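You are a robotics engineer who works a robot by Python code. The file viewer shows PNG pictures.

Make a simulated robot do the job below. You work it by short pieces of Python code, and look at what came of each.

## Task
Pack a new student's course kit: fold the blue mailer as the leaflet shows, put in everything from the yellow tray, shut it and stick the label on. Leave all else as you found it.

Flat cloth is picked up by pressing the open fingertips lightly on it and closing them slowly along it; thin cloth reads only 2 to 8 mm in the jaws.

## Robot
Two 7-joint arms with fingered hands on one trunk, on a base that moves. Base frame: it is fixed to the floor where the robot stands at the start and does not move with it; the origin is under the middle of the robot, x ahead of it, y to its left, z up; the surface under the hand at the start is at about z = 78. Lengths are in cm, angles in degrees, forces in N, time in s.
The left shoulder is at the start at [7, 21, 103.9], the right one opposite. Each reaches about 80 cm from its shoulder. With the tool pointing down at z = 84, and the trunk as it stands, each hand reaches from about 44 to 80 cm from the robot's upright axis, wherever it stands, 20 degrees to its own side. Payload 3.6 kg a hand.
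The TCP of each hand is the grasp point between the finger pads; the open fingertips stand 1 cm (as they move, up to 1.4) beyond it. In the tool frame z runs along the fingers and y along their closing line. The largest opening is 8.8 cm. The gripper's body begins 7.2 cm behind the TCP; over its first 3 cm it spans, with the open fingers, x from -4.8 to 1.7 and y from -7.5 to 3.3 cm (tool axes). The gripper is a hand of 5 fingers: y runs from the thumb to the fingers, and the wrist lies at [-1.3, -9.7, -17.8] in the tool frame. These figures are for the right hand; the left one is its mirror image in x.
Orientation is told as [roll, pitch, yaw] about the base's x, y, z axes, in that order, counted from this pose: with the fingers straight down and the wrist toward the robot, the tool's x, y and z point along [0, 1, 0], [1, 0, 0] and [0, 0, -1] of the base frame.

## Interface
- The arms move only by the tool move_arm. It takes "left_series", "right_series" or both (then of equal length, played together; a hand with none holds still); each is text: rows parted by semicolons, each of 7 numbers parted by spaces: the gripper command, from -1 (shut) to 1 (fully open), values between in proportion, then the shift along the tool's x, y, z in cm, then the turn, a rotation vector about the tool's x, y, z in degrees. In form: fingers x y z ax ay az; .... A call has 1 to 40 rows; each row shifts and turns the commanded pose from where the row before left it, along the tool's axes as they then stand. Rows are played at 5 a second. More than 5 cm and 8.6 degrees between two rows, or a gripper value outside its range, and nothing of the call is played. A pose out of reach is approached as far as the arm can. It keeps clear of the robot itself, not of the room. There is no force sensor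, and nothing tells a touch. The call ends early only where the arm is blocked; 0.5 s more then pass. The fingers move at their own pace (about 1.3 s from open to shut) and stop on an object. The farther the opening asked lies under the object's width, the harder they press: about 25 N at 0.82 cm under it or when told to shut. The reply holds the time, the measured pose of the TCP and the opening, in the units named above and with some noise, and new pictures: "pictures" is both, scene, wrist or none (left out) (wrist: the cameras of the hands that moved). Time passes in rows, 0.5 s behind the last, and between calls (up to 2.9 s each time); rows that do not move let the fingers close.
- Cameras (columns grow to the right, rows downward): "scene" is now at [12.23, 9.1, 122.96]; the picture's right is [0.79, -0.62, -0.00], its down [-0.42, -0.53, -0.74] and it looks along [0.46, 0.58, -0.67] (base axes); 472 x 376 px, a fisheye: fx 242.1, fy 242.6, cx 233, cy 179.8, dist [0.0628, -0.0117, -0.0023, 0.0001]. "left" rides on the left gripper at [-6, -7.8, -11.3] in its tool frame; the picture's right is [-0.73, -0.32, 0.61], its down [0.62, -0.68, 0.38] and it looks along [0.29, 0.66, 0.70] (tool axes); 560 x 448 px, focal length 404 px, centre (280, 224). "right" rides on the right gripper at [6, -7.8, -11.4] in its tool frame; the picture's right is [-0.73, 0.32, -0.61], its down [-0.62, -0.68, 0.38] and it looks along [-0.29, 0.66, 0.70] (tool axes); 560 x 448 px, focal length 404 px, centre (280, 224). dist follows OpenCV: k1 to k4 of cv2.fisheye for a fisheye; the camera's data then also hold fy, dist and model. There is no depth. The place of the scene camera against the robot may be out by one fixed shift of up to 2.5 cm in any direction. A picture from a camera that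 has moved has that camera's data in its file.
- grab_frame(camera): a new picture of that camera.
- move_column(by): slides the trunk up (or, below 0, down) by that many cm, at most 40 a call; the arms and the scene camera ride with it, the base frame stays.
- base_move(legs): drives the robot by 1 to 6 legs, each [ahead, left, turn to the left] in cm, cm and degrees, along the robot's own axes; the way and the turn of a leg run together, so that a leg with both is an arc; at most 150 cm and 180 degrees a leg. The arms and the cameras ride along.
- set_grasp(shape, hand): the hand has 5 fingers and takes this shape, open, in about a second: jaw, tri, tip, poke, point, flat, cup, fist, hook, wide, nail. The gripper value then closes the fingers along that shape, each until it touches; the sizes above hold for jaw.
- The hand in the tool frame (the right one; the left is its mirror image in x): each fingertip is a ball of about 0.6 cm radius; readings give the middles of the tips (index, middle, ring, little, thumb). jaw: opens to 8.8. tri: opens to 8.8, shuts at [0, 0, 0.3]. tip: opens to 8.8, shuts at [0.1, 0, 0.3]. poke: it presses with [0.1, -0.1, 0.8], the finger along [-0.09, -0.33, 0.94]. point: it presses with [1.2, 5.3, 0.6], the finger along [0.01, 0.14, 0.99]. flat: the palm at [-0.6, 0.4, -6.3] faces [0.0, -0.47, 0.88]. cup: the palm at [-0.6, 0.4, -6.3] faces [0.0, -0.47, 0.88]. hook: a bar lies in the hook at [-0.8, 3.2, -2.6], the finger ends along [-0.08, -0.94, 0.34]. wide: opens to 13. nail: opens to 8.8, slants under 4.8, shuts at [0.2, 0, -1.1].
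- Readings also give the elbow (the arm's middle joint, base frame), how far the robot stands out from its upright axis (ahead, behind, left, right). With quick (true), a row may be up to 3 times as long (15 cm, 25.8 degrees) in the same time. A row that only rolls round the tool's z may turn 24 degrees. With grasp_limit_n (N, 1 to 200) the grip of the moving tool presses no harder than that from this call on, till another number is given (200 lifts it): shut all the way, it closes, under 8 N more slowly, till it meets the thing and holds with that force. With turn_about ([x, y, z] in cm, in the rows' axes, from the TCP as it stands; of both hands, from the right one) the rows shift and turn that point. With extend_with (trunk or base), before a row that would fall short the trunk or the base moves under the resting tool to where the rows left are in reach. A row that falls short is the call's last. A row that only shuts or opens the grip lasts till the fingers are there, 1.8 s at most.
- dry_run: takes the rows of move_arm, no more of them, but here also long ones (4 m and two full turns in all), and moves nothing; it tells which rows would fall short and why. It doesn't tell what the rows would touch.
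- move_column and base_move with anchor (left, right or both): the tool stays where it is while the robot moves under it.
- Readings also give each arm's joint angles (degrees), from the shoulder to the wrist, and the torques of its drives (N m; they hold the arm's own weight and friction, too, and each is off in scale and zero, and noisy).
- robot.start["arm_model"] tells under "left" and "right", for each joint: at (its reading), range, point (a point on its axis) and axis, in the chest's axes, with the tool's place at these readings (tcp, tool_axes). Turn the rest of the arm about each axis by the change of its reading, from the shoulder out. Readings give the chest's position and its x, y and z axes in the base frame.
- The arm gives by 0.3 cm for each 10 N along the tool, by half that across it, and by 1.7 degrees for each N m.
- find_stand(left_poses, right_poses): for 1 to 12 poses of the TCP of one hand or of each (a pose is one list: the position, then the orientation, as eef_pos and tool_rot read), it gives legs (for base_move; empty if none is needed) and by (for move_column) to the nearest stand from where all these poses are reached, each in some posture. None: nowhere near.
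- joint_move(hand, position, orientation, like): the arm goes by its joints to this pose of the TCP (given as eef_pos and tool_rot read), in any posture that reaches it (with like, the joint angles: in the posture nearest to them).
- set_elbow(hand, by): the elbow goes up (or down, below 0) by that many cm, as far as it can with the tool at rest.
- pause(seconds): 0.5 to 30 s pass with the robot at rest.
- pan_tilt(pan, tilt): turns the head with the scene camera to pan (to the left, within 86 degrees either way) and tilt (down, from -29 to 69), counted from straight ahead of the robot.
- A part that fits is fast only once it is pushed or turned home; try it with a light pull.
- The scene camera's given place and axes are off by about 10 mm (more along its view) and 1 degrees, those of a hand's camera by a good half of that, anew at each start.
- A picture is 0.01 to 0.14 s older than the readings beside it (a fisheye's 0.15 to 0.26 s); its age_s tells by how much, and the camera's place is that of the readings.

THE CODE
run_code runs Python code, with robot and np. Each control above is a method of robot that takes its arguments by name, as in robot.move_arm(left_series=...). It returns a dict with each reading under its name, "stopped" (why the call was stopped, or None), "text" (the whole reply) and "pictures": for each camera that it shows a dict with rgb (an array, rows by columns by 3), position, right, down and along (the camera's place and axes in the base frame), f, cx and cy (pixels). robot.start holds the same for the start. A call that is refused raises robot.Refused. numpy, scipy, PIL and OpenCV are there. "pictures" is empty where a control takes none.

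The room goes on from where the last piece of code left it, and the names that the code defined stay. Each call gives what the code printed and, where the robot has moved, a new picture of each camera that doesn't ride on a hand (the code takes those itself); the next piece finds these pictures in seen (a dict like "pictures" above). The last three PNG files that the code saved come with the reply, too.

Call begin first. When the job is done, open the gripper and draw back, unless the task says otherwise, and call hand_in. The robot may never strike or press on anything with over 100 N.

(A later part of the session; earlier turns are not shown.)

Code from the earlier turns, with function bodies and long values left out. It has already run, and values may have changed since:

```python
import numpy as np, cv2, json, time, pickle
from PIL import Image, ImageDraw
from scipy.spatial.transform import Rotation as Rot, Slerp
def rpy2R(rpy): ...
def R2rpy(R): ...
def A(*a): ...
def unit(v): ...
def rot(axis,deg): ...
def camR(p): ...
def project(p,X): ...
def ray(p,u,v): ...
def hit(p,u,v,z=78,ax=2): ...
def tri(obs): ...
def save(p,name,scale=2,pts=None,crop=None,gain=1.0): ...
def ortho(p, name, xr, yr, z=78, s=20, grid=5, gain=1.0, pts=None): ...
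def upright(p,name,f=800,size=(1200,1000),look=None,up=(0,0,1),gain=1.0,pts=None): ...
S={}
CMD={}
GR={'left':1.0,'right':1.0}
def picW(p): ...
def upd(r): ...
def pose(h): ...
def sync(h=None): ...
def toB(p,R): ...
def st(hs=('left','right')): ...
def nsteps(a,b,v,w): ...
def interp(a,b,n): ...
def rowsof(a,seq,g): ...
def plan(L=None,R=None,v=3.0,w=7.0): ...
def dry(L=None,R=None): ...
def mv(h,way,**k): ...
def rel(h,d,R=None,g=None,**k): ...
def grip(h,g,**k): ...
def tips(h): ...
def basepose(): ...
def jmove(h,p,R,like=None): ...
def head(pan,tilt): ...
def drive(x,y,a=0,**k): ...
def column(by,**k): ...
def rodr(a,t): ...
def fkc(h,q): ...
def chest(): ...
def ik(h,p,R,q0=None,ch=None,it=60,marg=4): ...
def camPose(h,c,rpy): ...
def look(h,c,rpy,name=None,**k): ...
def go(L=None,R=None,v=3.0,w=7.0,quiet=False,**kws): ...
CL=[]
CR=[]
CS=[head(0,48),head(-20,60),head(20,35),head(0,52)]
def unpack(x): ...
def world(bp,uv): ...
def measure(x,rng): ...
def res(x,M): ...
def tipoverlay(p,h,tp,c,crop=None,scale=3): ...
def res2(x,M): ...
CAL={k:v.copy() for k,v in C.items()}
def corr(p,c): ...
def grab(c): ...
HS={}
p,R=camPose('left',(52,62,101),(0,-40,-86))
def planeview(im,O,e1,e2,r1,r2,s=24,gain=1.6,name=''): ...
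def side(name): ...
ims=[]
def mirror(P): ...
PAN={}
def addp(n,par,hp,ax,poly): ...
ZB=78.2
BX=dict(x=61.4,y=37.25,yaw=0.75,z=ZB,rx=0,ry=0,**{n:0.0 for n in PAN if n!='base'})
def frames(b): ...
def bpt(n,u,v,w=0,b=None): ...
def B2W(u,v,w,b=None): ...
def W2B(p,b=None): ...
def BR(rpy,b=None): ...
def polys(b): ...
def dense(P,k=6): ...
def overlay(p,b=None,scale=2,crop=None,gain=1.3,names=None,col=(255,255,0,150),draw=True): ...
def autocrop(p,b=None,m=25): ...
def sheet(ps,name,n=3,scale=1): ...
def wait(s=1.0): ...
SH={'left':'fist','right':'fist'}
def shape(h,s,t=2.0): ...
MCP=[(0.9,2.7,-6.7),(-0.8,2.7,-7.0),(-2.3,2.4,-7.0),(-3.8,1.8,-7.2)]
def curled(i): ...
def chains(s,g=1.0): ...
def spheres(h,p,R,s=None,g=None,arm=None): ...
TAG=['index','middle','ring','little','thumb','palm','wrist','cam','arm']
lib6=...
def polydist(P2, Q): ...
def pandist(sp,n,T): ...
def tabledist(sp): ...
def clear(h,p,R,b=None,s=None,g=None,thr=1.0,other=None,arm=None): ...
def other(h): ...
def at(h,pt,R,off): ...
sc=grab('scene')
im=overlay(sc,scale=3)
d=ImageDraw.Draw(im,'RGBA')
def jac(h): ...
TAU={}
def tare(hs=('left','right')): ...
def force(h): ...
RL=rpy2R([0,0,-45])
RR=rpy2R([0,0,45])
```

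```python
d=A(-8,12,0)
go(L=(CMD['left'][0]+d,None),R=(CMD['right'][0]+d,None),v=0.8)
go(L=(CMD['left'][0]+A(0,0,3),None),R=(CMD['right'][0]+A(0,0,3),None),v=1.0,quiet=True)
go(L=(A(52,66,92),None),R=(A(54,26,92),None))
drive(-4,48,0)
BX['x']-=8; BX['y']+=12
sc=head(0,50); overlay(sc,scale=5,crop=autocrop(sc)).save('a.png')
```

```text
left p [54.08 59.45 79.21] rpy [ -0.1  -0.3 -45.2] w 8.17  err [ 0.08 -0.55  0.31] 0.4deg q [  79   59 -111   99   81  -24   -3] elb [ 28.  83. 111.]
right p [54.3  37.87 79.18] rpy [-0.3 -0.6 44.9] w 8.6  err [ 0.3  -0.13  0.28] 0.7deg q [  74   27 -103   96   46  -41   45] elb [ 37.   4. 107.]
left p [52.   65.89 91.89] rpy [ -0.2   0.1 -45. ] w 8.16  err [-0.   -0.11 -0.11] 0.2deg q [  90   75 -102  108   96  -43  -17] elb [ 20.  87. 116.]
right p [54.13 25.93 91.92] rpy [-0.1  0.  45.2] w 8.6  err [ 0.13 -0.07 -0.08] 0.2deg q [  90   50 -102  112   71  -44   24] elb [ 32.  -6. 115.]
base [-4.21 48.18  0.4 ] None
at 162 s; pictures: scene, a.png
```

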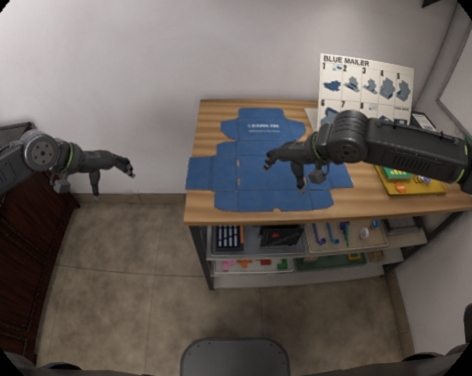

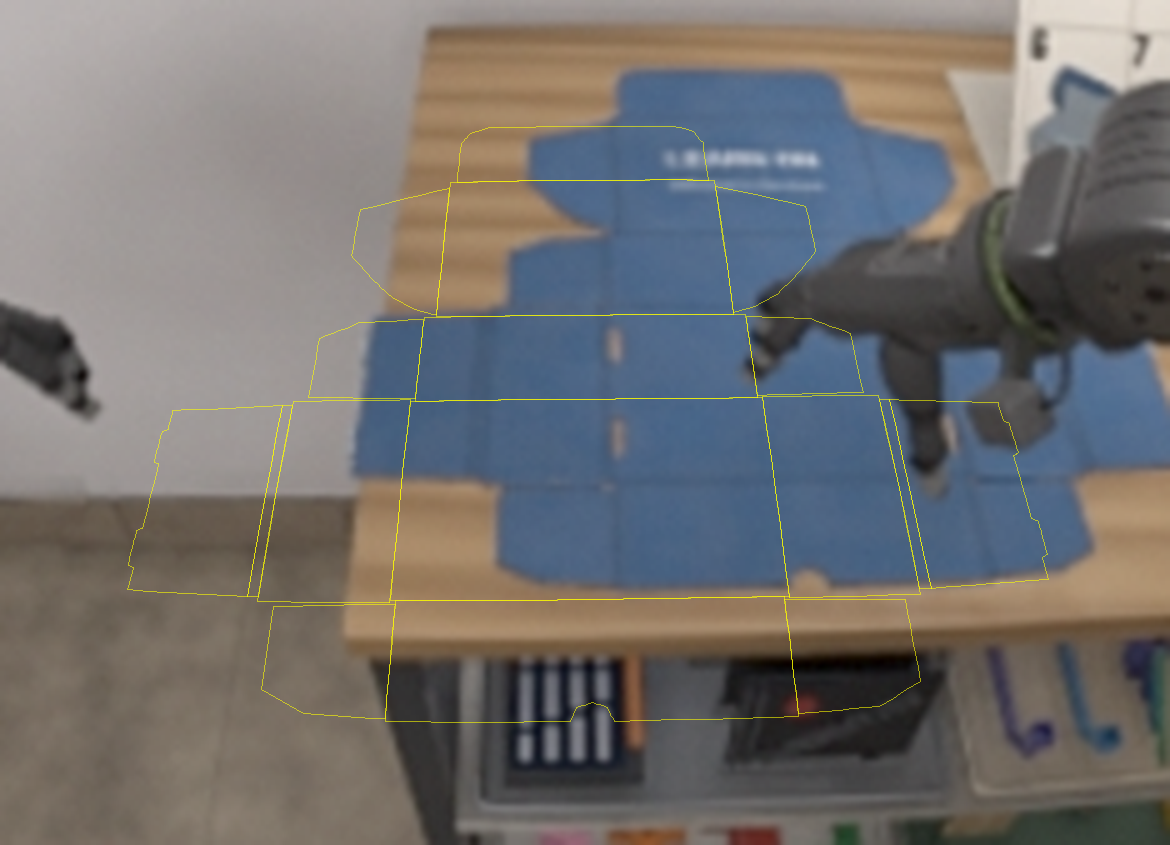

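```python
lib7=r'''
from scipy.ndimage import gaussian_filter, map_coordinates
from scipy.optimize import minimize
def prep(p):
    if 'bm' in p: return
    f=p['rgb'].astype(np.float32); s=(f[...,2]-f[...,0])/(f[...,2]+f[...,0]+25)
    p['bm']=np.clip((s-0.0)/0.2,0,1) if p['cam']!='scene' else np.clip((s+0.06)/0.24,0,1)
    ok=np.ones(s.shape,np.uint8); g=f.max(2)-f.min(2)
    grey=((g<16)&(f.mean(2)<120)).astype(np.uint8)
    k=5 if p['cam']!='scene' else 3
    grey=cv2.morphologyEx(grey,cv2.MORPH_OPEN,np.ones((k,k),np.uint8)); grey=cv2.dilate(grey,np.ones((k+2,k+2),np.uint8))
    p['ok']=(1-grey).astype(np.float32)
def render(p,PP,roi):
    x0,y0,x1,y1=roi; ss=3 if p['cam']=='scene' else 2; m=np.zeros(((y1-y0)*ss,(x1-x0)*ss),np.uint8)
    for n,P in PP.items():
        D=dense(P,3) if p['cam']=='scene' else P
        if p['cam']!='scene' and ((D-p['position'])@p['along']).min()<1: continue
        uv=((project(p,D)-[x0,y0])*ss-0.5)*16; cv2.fillPoly(m,[np.clip(uv,-3e5,3e5).astype(np.int32)],255,cv2.LINE_8,4)
    return cv2.resize(m,(x1-x0,y1-y0),interpolation=cv2.INTER_AREA).astype(np.float32)/255
def fit(pics,keys,b=None,steps=(4,2,1,0.5,0.25),verbose=True,prior=0.0):
    b=dict(b or BX); b0=dict(b); rois=[]
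    for p in pics: prep(p); rois.append(autocrop(p,b,30 if p['cam']=='scene' else 80))
    def cost(bb):
        PP=polys(bb); c=0
        for p,r in zip(pics,rois):
            if r[2]<=r[0] or r[3]<=r[1]: continue
            sl=(slice(r[1],r[3]),slice(r[0],r[2])); c+=(np.abs(render(p,PP,r)-p['bm'][sl])*p['ok'][sl]).sum()*(4 if p['cam']=='scene' else 1)
        return c+prior*sum((bb[k]-b0[k])**2 for k in keys if isinstance(k,str) and k not in('x','y','yaw'))
    sc={'x':0.25,'y':0.25,'z':0.1,'yaw':0.6,'rx':0.6,'ry':0.6}; best=cost(b)
    for s in steps:
        for it in range(12):
            imp=False
            for k in keys:
                kk=k if isinstance(k,dict) else {k:1}
                for sg in (1,-1):
                    moved=False
                    while True:
                        t=dict(b)
                        for a,f in kk.items(): t[a]+=sg*s*f*sc.get(a,2.0)
                        c=cost(t)
                        if c<best-1e-3: b=t; best=c; imp=moved=True
                        else: break
                    if moved: break
            if not imp: break
    if verbose: print('fit',round(best),{k:round(float(v),2 if k in'xyz' else 1) for k,v in b.items() if v!=0})
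    return b
POSE=['x','y','yaw']
'''
open('lib7.py','w').write(lib7); exec(lib7)
BX['x']=61.4; BX['y']=37.25
t=time.time(); b=fit([sc],POSE); print(time.time()-t)
b=fit([corr(CS[3],CAL['scene'])],POSE)
overlay(sc,b,scale=5,crop=autocrop(sc)).save('a.png')
```

```text
fit 5428 {'x': 61.59, 'y': 37.31, 'yaw': 0.8, 'z': 78.2}
0.24048638343811035
fit 7659 {'x': 61.4, 'y': 37.31, 'yaw': 0.8, 'z': 78.2}
at 162 s; pictures: a.png
```

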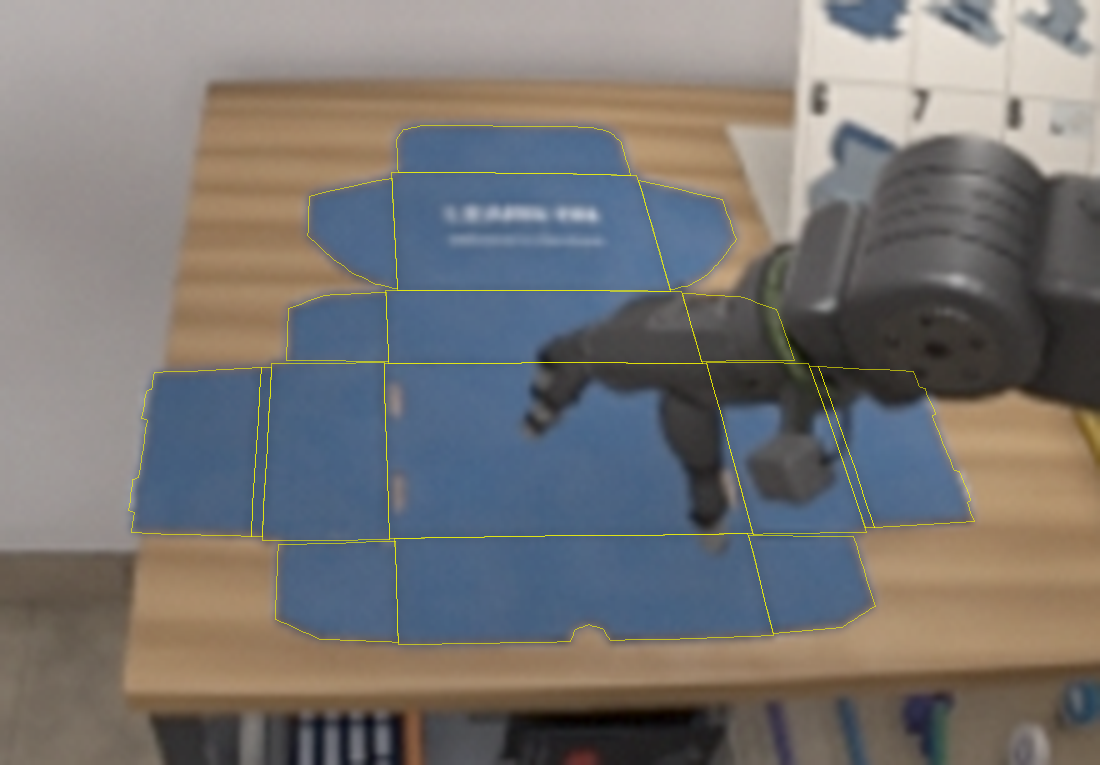

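```python
drive(0,39,0)
shape('left','fist',0); shape('right','nail',0)
go(R=(A(54,30,96),rpy2R([0,0,10]),0.0))
p,R=camPose('left',(51,50,99),(0,-45,-70)); print(p,ik('left',p,R)[:3],clear('left',p,R,other=other('left')))
go(L=(p,R)); wait(1.5)
im=grab('left'); pr,Rr=pose('right'); print(S['right_fingertips'],S['right_gripper_width'])
save(im,'a.png',2,gain=1.5)
planeview(im,pr,Rr[:,1],Rr[:,2],(-7,7),(-6,2),s=100).save('b.png')
```

```text
base [-0.17 38.65  0.2 ] None
right p [54.07 29.82 95.94] rpy [ 0.  -0.1 10. ] w 4.44  err [ 0.07 -0.18 -0.06] 0.1deg q [ 94  40 -99 112  56 -68  71] elb [ 32.   1. 117.]
[61.26 39.36 96.53] (array([ 47.63,  24.39, -41.59,  77.17, 109.93, -44.33, -62.4 ]), np.float64(1.7825995480540486e-14), np.float64(1.4620141603668438e-14)) {}
left p [61.2  39.23 96.43] rpy [ -0.3 -45.  -69.8] w 0.0  err [-0.05 -0.13 -0.1 ] 0.2deg q [ 60  32 -65  78 136 -32 -74] elb [ 31.  75. 103.]
[[0.11, 2.76, -1.02], [-0.79, -0.32, -3.95], [-2.09, -0.62, -4.65], [-2.99, -0.71, -5.17], [-0.06, -2.85, -1.06]] 4.45
at 175 s; pictures: scene, a.png, b.png
```

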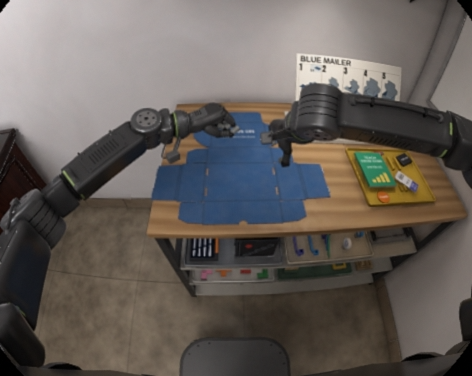

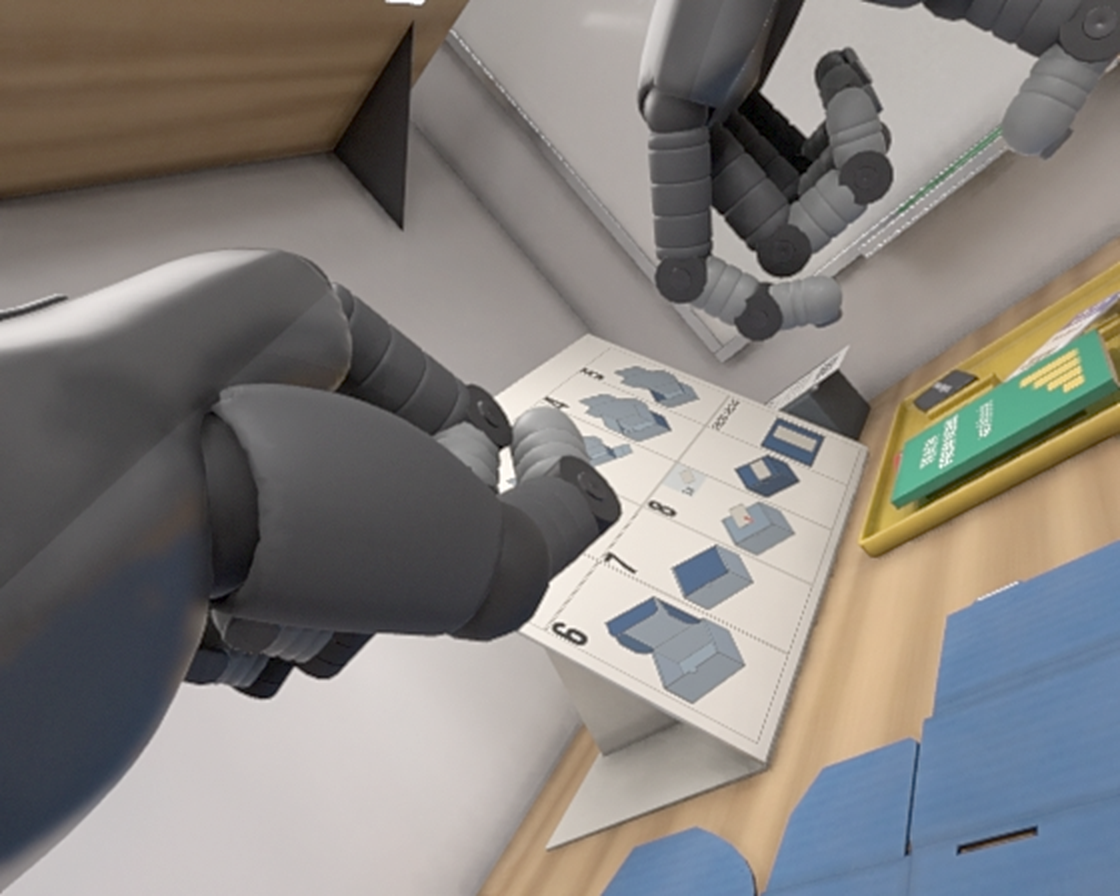

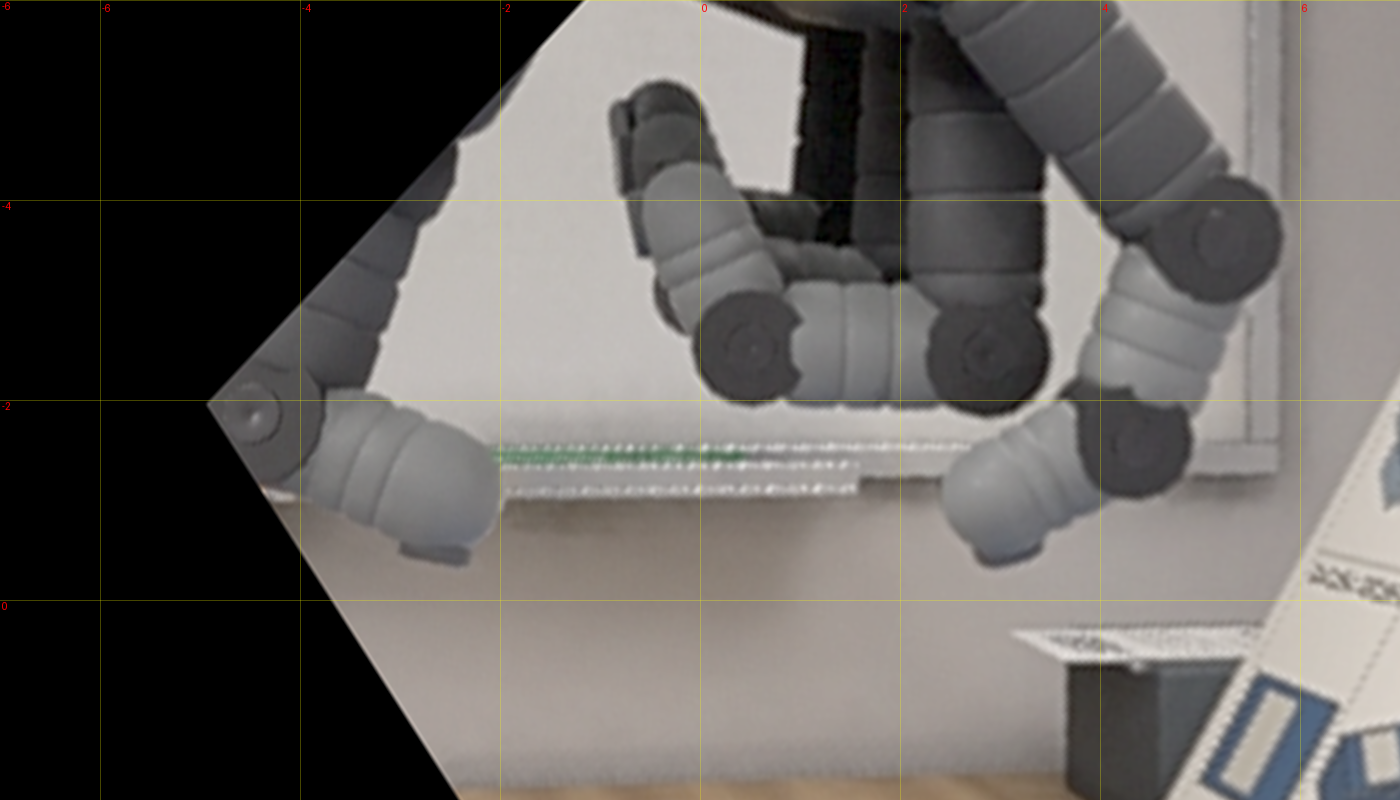

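```python
def status(h,tag=''):
    p,R=pose(h); print(tag,h,'p',p,'err',p-CMD[h][0],'F',np.round(force(h),1),'idx',A(*S[h+'_fingertips'][0]),'th',A(*S[h+'_fingertips'][4]))
POKE=A(0.15,0,0.2)
def hold(h,uv,rpy,press=0.3,up=9,v=3):
    R=BR(rpy); P=B2W(uv[0],uv[1],0.65)
    mv(h,[(at(h,P+A(0,0,up),R,POKE),R),(at(h,P+A(0,0,1),R,POKE),R)],v=v,quiet=True); tare([h])
    mv(h,(at(h,P-A(0,0,press),R,POKE),R),v=0.6,quiet=True); status(h,'hold')
go(L=(A(60,52,94),rpy2R([0,0,-75])),R=(A(50,28,90),rpy2R([0,-6,8])))
shape('left','poke')
hold('left',(1.5,8.5),(0,0,-80))
Rr=BR((0,-6,0)); NT=A(-0.05,-2.5,-0.37)
P=B2W(-15.3,-6,-0.2)
print(clear('right',at('right',P,Rr,NT),Rr,other=other('right')),ik('right',at('right',P,Rr,NT),Rr)[:3])
mv('right',[(at('right',P+A(0,0,4),Rr,NT),Rr),(at('right',P+A(0,0,0.8),Rr,NT),Rr)]); tare(['right'])
for dz in (0.4,0.2,0.0,-0.15):
    mv('right',(at('right',P+A(0,0,dz),Rr,NT),Rr),quiet=True); status('right',dz)
l=grab('left'); r=grab('right'); save(l,'a.png',2,gain=1.4); save(r,'b.png',2,gain=1.4)
```

```text
left p [60.06 52.07 94.01] rpy [  0.    0.2 -75. ] w 0.0  err [0.06 0.07 0.01] 0.2deg q [ 88  37 -93  73 116 -58 -48] elb [ 33.  77. 114.]
right p [50.14 27.77 89.88] rpy [ 0.1 -6.1  7.9] w 4.45  err [ 0.14 -0.23 -0.12] 0.2deg q [  85   47 -102  124   34  -68   84] elb [ 30.  -2. 113.]
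hold left p [63.02 45.57 79.27] err [ 0.08 -0.22  0.52] F [-1.   0.1  9. ] idx [-0.21 -0.13  0.26] th [-0.53 -0.3  -3.41]
{'F': 'index 0.4', 'table': 'thumb 0.1'} (array([ 61.96,  35.61, -98.1 , 111.31,  14.67, -73.95,  92.17]), np.float64(2.1972320632906738e-14), np.float64(1.4621798885482207e-14))
right p [48.6  31.24 78.56] rpy [ 0.4 -5.9  0.9] w 4.45  err [-0.1   0.1  -0.13] 0.5deg q [  70   35 -107  113   18  -73   98] elb [ 32.   3. 106.]
0.4 right p [48.72 31.06 78.26] err [ 0.01 -0.07 -0.03] F [ 1.6  1.3 -1.9] idx [ 0.11  2.76 -1.02] th [-0.06 -2.85 -1.06]
0.2 right p [48.57 31.11 78.07] err [-0.13 -0.02 -0.02] F [ 0.1 -0.7  0. ] idx [ 0.11  2.76 -1.02] th [-0.06 -2.85 -1.06]
0.0 right p [48.64 31.18 77.83] err [-0.06  0.05 -0.06] F [ 0.2 -0.3  0. ] idx [ 0.11  2.76 -1.02] th [-0.06 -2.85 -1.06]
-0.15 right p [48.66 31.19 77.82] err [-0.04  0.06  0.08] F [-1.2 -0.9  2.5] idx [ 0.11  2.76 -1.02] th [-0.06 -2.85 -1.06]
at 188 s; pictures: scene, a.png, b.png
```

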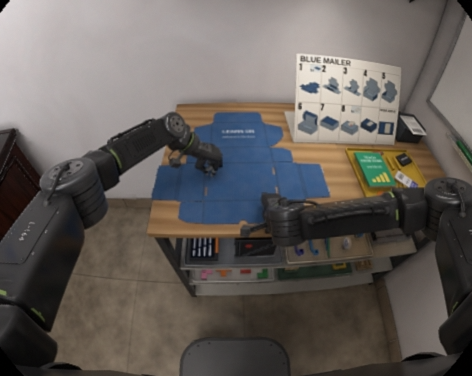

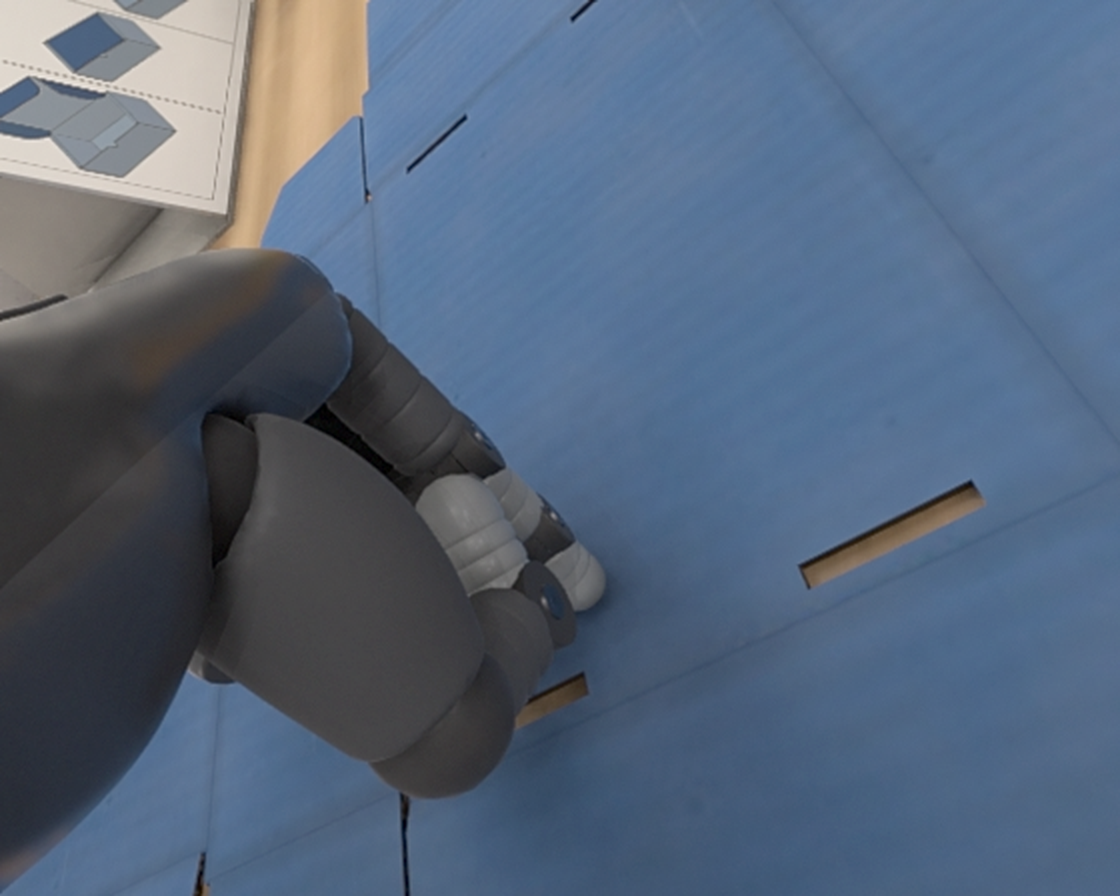

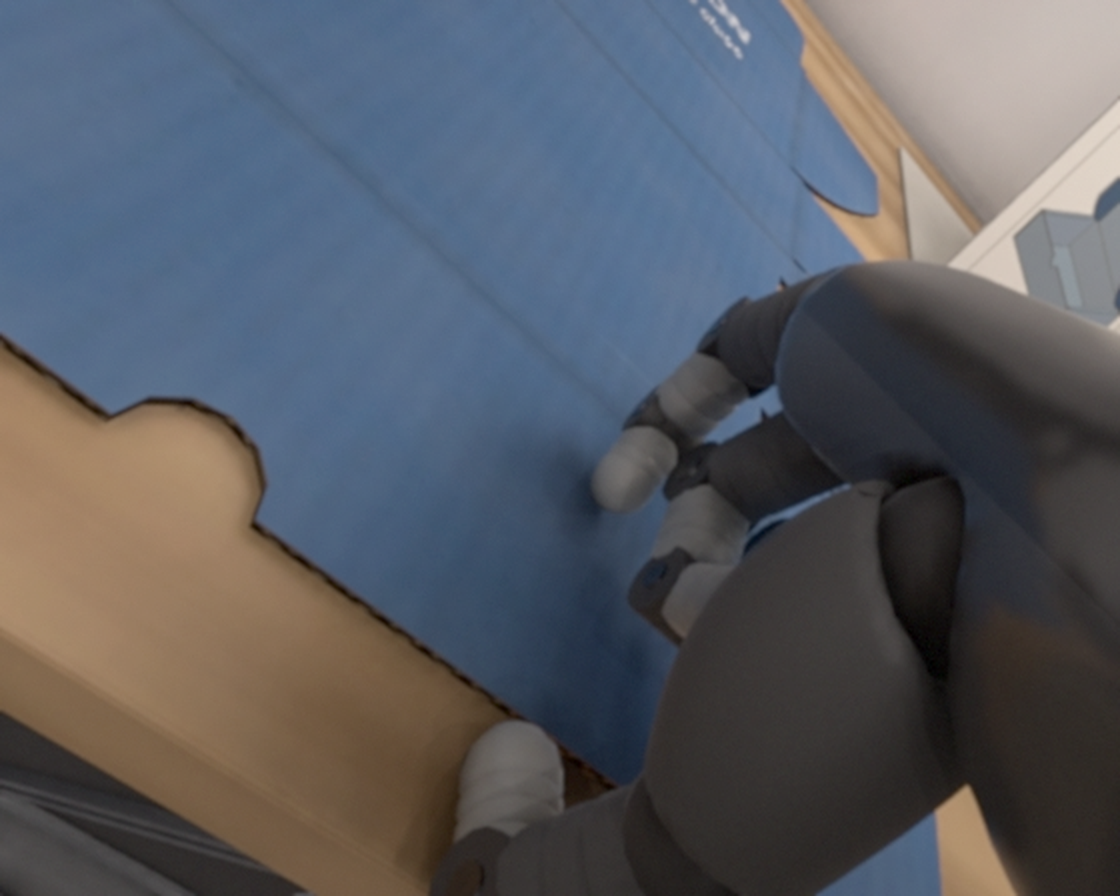

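```python
for dx in (0.4,0.3,0.2,0.2,0.2):
    rel('right',(dx,0,0),quiet=True); status('right',dx)
r=grab('right'); save(r,'b.png',2,gain=1.4); status('left')
```

```text
0.4 right p [49.02 31.   77.78] err [-0.09 -0.13  0.04] F [-2.5 -0.8  2.6] idx [ 0.11  2.76 -1.02] th [-0.06 -2.85 -1.06]
0.3 right p [49.38 31.   77.89] err [-0.02 -0.13  0.15] F [-3.9 -0.4  3.6] idx [ 0.11  2.76 -1.02] th [-0.06 -2.85 -1.06]
0.2 right p [49.43 31.13 77.94] err [-0.17  0.    0.2 ] F [-4.3  0.3  2.8] idx [ 0.11  2.76 -1.02] th [-0.06 -2.85 -1.06]
0.2 right p [49.76 30.99 77.87] err [-0.04 -0.15  0.13] F [-6.8 -1.8  3.9] idx [ 0.11  2.76 -1.02] th [-0.06 -2.85 -1.06]
0.2 right p [49.85 31.04 77.79] err [-0.15 -0.1   0.05] F [-8.3 -3.4  5.2] idx [ 0.11  2.76 -1.02] th [ 0.   -2.86 -1.15]
 left p [62.98 45.73 79.2 ] err [ 0.04 -0.07  0.45] F [1.3 2.9 8.8] idx [-0.3   0.15  0.34] th [-0.53 -0.3  -3.41]
at 191 s; pictures: scene, b.png
```

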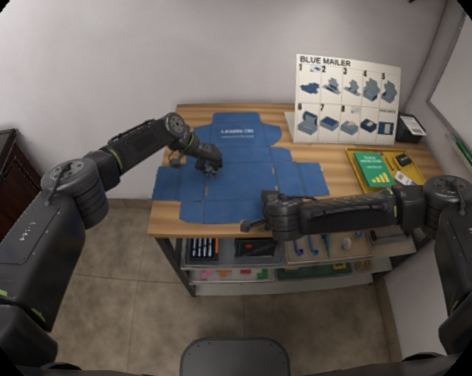

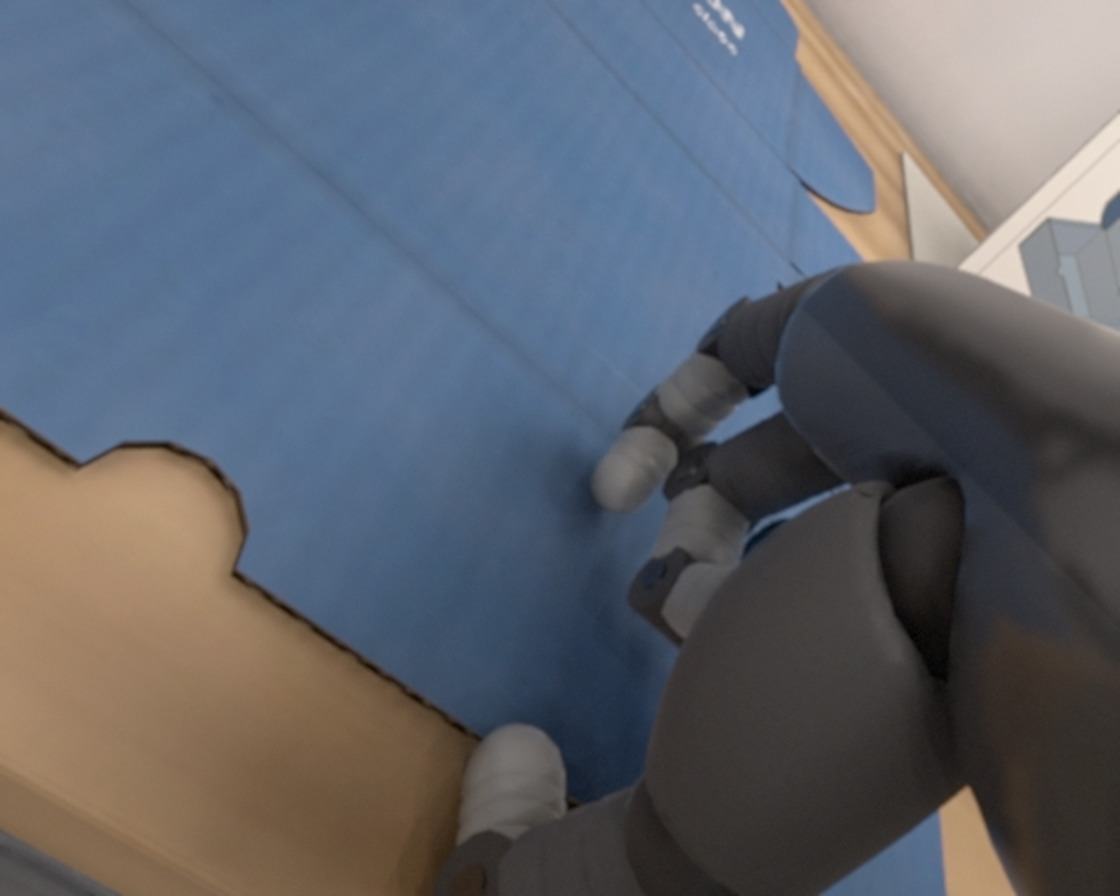

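```python
p0=CMD['right'][0].copy()
def arcd(th,r=7.2): return A(r*(1-np.cos(np.radians(th))),0,r*np.sin(np.radians(th)))
mv('right',[(p0+arcd(t),None) for t in (3,6,9,12,15,18,21)],quiet=True); status('right')
r=grab('right'); sc=grab('scene'); overlay(r).save('b.png'); overlay(sc,scale=5,crop=autocrop(sc)).save('a.png')
```

```text
right p [50.48 31.1  80.15] err [-0.01 -0.04 -0.17] F [ 1.   1.4 -3.4] idx [ 0.11  2.76 -1.02] th [ 0.04 -2.81 -1.24]
at 193 s; pictures: scene, b.png, a.png
```

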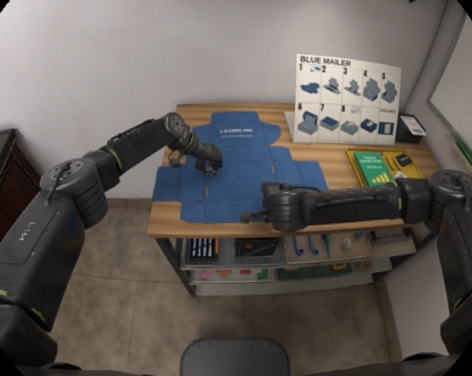

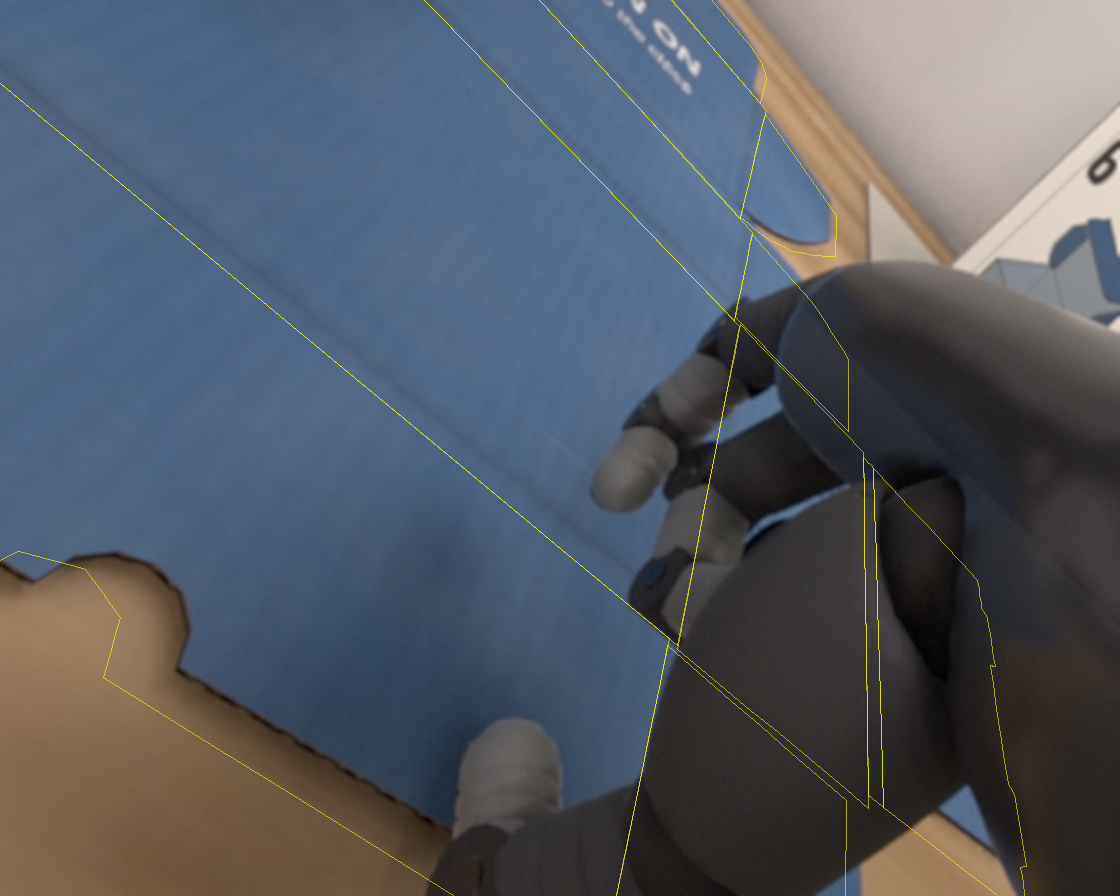

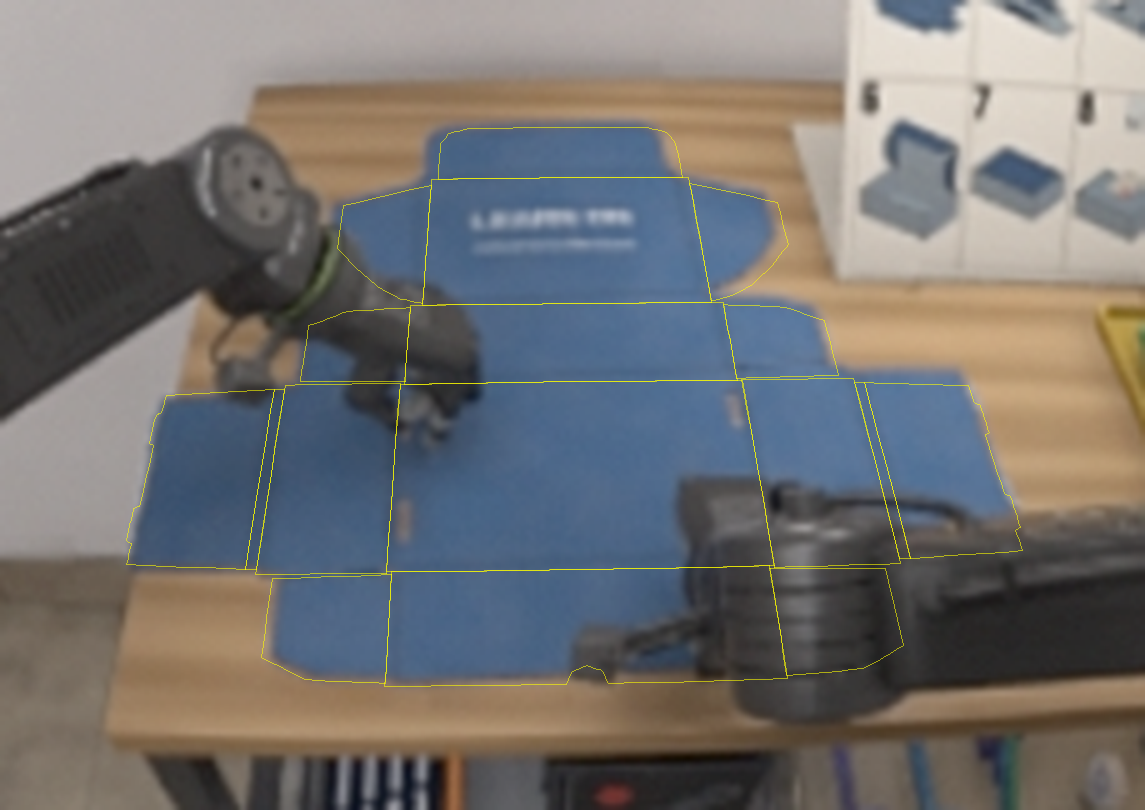

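```python
go(L=(CMD['left'][0]+A(0,0,5),None),R=(CMD['right'][0]+A(0,0,5),None),quiet=True)
go(L=(A(66,62,88),rpy2R([0,6,-12])),R=(A(66,13,88),rpy2R([0,6,12])))
shape('left','nail',0); grip('left',0.0,quiet=True); wait(1.5)
sc=grab('scene'); l=grab('left'); r=grab('right')
BX=fit([sc,l,r],POSE)
sheet([overlay(l,scale=1.5),overlay(r,scale=1.5)],'a.png',2)
print(S['left_fingertips'],S['right_fingertips'])
```

```text
left p [65.98 61.94 88.07] rpy [  0.    5.9 -12. ] w 0.0  err [-0.02 -0.06  0.07] 0.1deg q [  93   37 -115   70   86  -41   28] elb [ 33.  76. 117.]
right p [66.01 12.92 88.09] rpy [ 0.4  6.1 12. ] w 4.39  err [ 0.01 -0.08  0.09] 0.4deg q [ 84  42 -99  68  81 -46  20] elb [ 32.  -0. 114.]
fit 10139 {'x': 61.77, 'y': 37.0, 'yaw': 2.9, 'z': 78.2}
[[0.03, 2.91, -1.04], [0.72, -0.3, -3.99], [2.08, -0.62, -4.7], [2.99, -0.7, -5.24], [-0.05, -2.93, -1.05]] [[0.11, 2.76, -1.02], [-0.79, -0.32, -3.95], [-2.09, -0.62, -4.65], [-2.99, -0.71, -5.17], [0.04, -2.81, -1.24]]
at 201 s; pictures: scene, a.png
```

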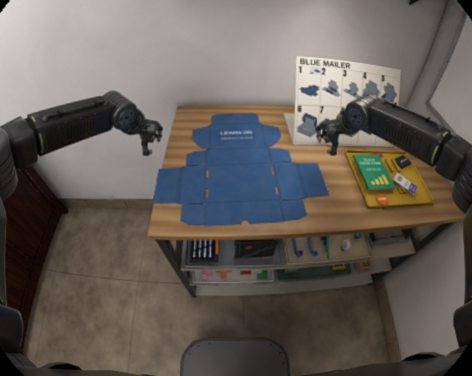

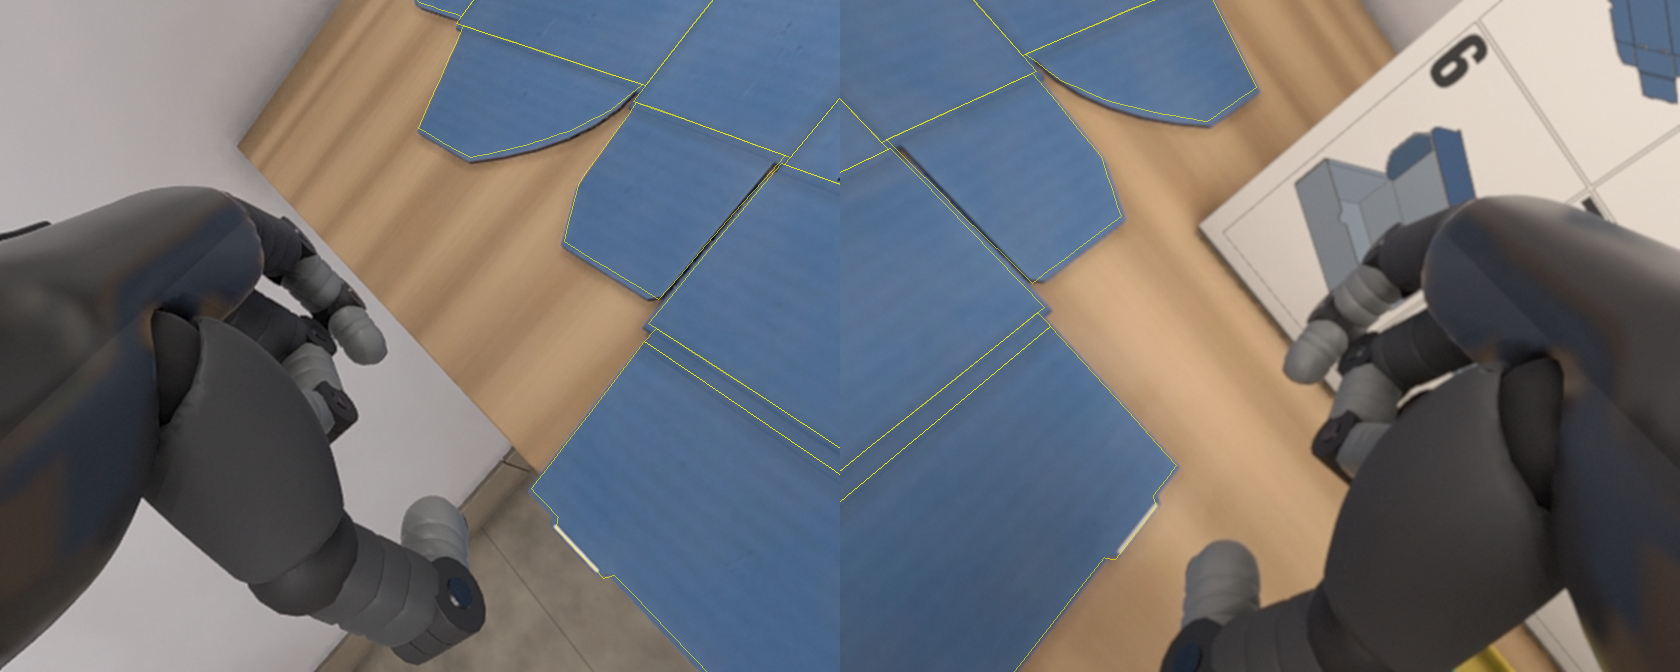

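```python
NI=A(0.1,2.55,-0.37)
RL=rpy2R([0,6,-5]); RR=rpy2R([0,6,5])
PL=A(69.7,58.8,78.0); PR=A(70.8,15.5,78.0)
def both(pl,pr,offl,offr,**k): return go(L=(at('left',pl,RL,offl),RL),R=(at('right',pr,RR,offr),RR),**k)
both(PL+[0,0,0.8],PR+[0,0,0.8],NI,NI,v=2); tare()
for dz in (0.2,0,-0.15):
    both(PL+[0,0,dz],PR+[0,0,dz],NI,NI,quiet=True); status('left',dz); status('right',dz)
both(A(65.5,58.8,77.85),A(65.5,15.5,77.85),NI,NI,v=0.5); status('left'); status('right')
sc=grab('scene'); l=grab('left'); r=grab('right')
b=dict(BX); b['x']-=3; b=fit([sc,l,r],POSE,b)
sheet([overlay(l,b,scale=1.5),overlay(r,b,scale=1.5)],'a.png',2)
```

```text
left p [67.18 59.04 78.62] rpy [ 0.3  6.2 -5. ] w 4.38  err [ 0.03 -0.09 -0.08] 0.4deg q [  83   26 -117   57   79  -35   40] elb [ 35.  71. 111.]
right p [68.62 15.29 78.68] rpy [0.5 6.3 5.3] w 4.39  err [ 0.37  0.11 -0.02] 0.6deg q [ 75  29 -99  50  78 -40  24] elb [ 34.   6. 108.]
0.2 left p [67.2  59.19 78.1 ] err [0.06 0.06 0.  ] F [ 2.7 -0.8 -2.6] idx [ 0.03  2.91 -1.04] th [-0.05 -2.93 -1.05]
0.2 right p [68.44 15.02 77.95] err [ 0.2  -0.15 -0.15] F [ 3.4  0.8 -2.5] idx [ 0.11  2.76 -1.02] th [ 0.04 -2.81 -1.24]
0 left p [67.29 59.09 77.81] err [ 0.14 -0.03 -0.09] F [ 1.1 -0.1  0.6] idx [ 0.03  2.91 -1.04] th [-0.05 -2.93 -1.05]
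0 right p [68.36 15.13 77.88] err [ 0.12 -0.05 -0.02] F [2.6 0.5 0.9] idx [-0.04  2.8  -1.1 ] th [ 0.04 -2.81 -1.24]
-0.15 left p [67.3  59.07 77.83] err [ 0.15 -0.06  0.08] F [1.9 1.3 3.2] idx [ 0.03  2.7  -1.05] th [-0.05 -2.93 -1.05]
-0.15 right p [68.34 15.12 77.88] err [ 0.1  -0.05  0.13] F [2.8 0.2 2.1] idx [-0.04  2.8  -1.1 ] th [ 0.04 -2.81 -1.24]
left p [62.84 59.01 77.82] rpy [ 0.3  5.6 -5.1] w 4.35  err [-0.1  -0.11  0.07] 0.5deg q [  85   32 -120   73   65  -35   57] elb [ 34.  74. 112.]
right p [62.88 15.26 77.91] rpy [0.6 5.9 5.2] w 4.34  err [-0.06  0.08  0.16] 0.6deg q [  77   40 -105   72   64  -39   44] elb [ 32.   0. 109.]
 left p [62.84 59.01 77.82] err [-0.1  -0.11  0.07] F [ 4.9 -0.9  1.4] idx [-0.01  2.79 -1.06] th [-0.05 -2.93 -1.05]
 right p [62.88 15.26 77.91] err [-0.06  0.08  0.16] F [7.7 0.6 0.5] idx [ 0.    2.78 -1.1 ] th [ 0.04 -2.81 -1.24]
fit 14296 {'x': 58.71, 'y': 37.38, 'yaw': -0.1, 'z': 78.2}
at 209 s; pictures: scene, a.png
```

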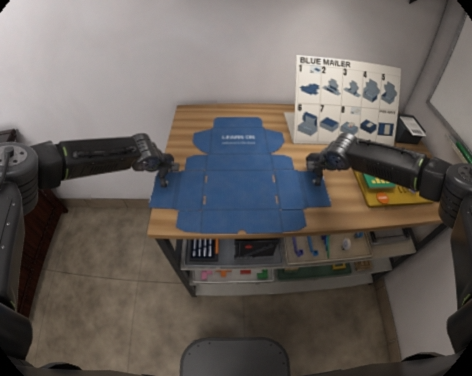

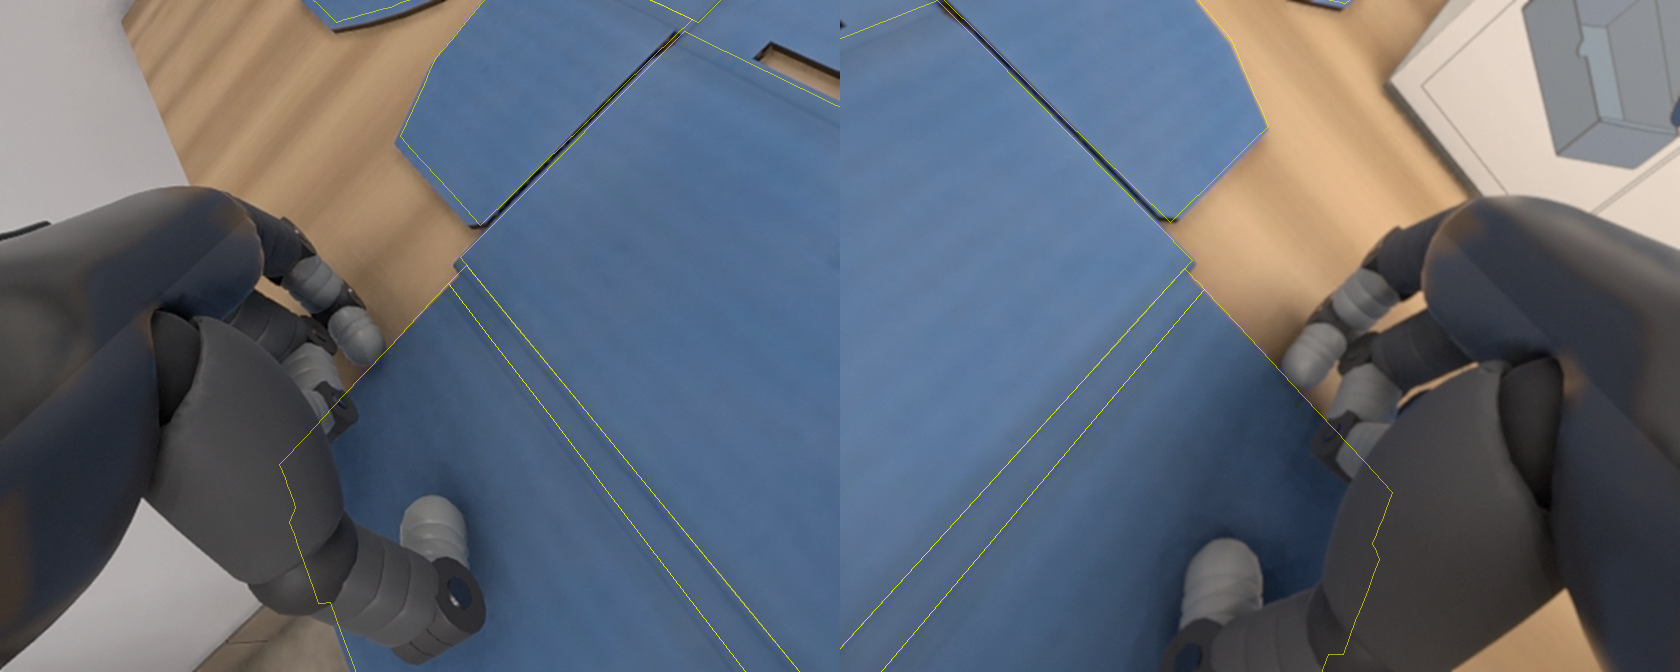

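```python
both(A(56.5,58.8,77.87),A(56.5,15.5,77.87),NI,NI,v=0.6); 
both(A(57.5,58.8,78.2),A(57.5,15.5,78.2),NI,NI,v=0.6,quiet=True)
go(L=(A(56,66,92),rpy2R([0,0,-45])),R=(A(56,8,88),rpy2R([0,-6,70])))
sc=grab('scene'); l=grab('left'); r=grab('right')
BX.update(x=49.7,y=37.4,yaw=0); BX=fit([sc,l,r],POSE)
sheet([overlay(l,scale=1.5),overlay(r,scale=1.5)],'a.png',2)
```

```text
left p [53.84 59.04 77.91] rpy [ 0.2  5.7 -5.1] w 4.3  err [-0.1  -0.09  0.14] 0.4deg q [  87   44 -121   99   44  -44   76] elb [ 31.  80. 113.]
right p [53.98 15.23 77.86] rpy [0.4 5.8 5.3] w 4.39  err [0.04 0.05 0.09] 0.5deg q [  76   53 -106   98   46  -45   62] elb [ 27.  -5. 110.]
left p [55.91 65.9  92.2 ] rpy [  0.   -0.2 -45.4] w 4.3  err [-0.09 -0.1   0.2 ] 0.4deg q [  99   61 -112   94  107  -40  -22] elb [ 24.  86. 117.]
right p [56.06  7.86 87.91] rpy [ 0.3 -6.5 70. ] w 4.39  err [ 0.06 -0.14 -0.09] 0.6deg q [ 76  60 -89  72 130 -58 -74] elb [ 25.  -7. 111.]
fit 8126 {'x': 49.7, 'y': 37.59, 'yaw': 0.1, 'z': 78.2}
at 217 s; pictures: scene, a.png
```

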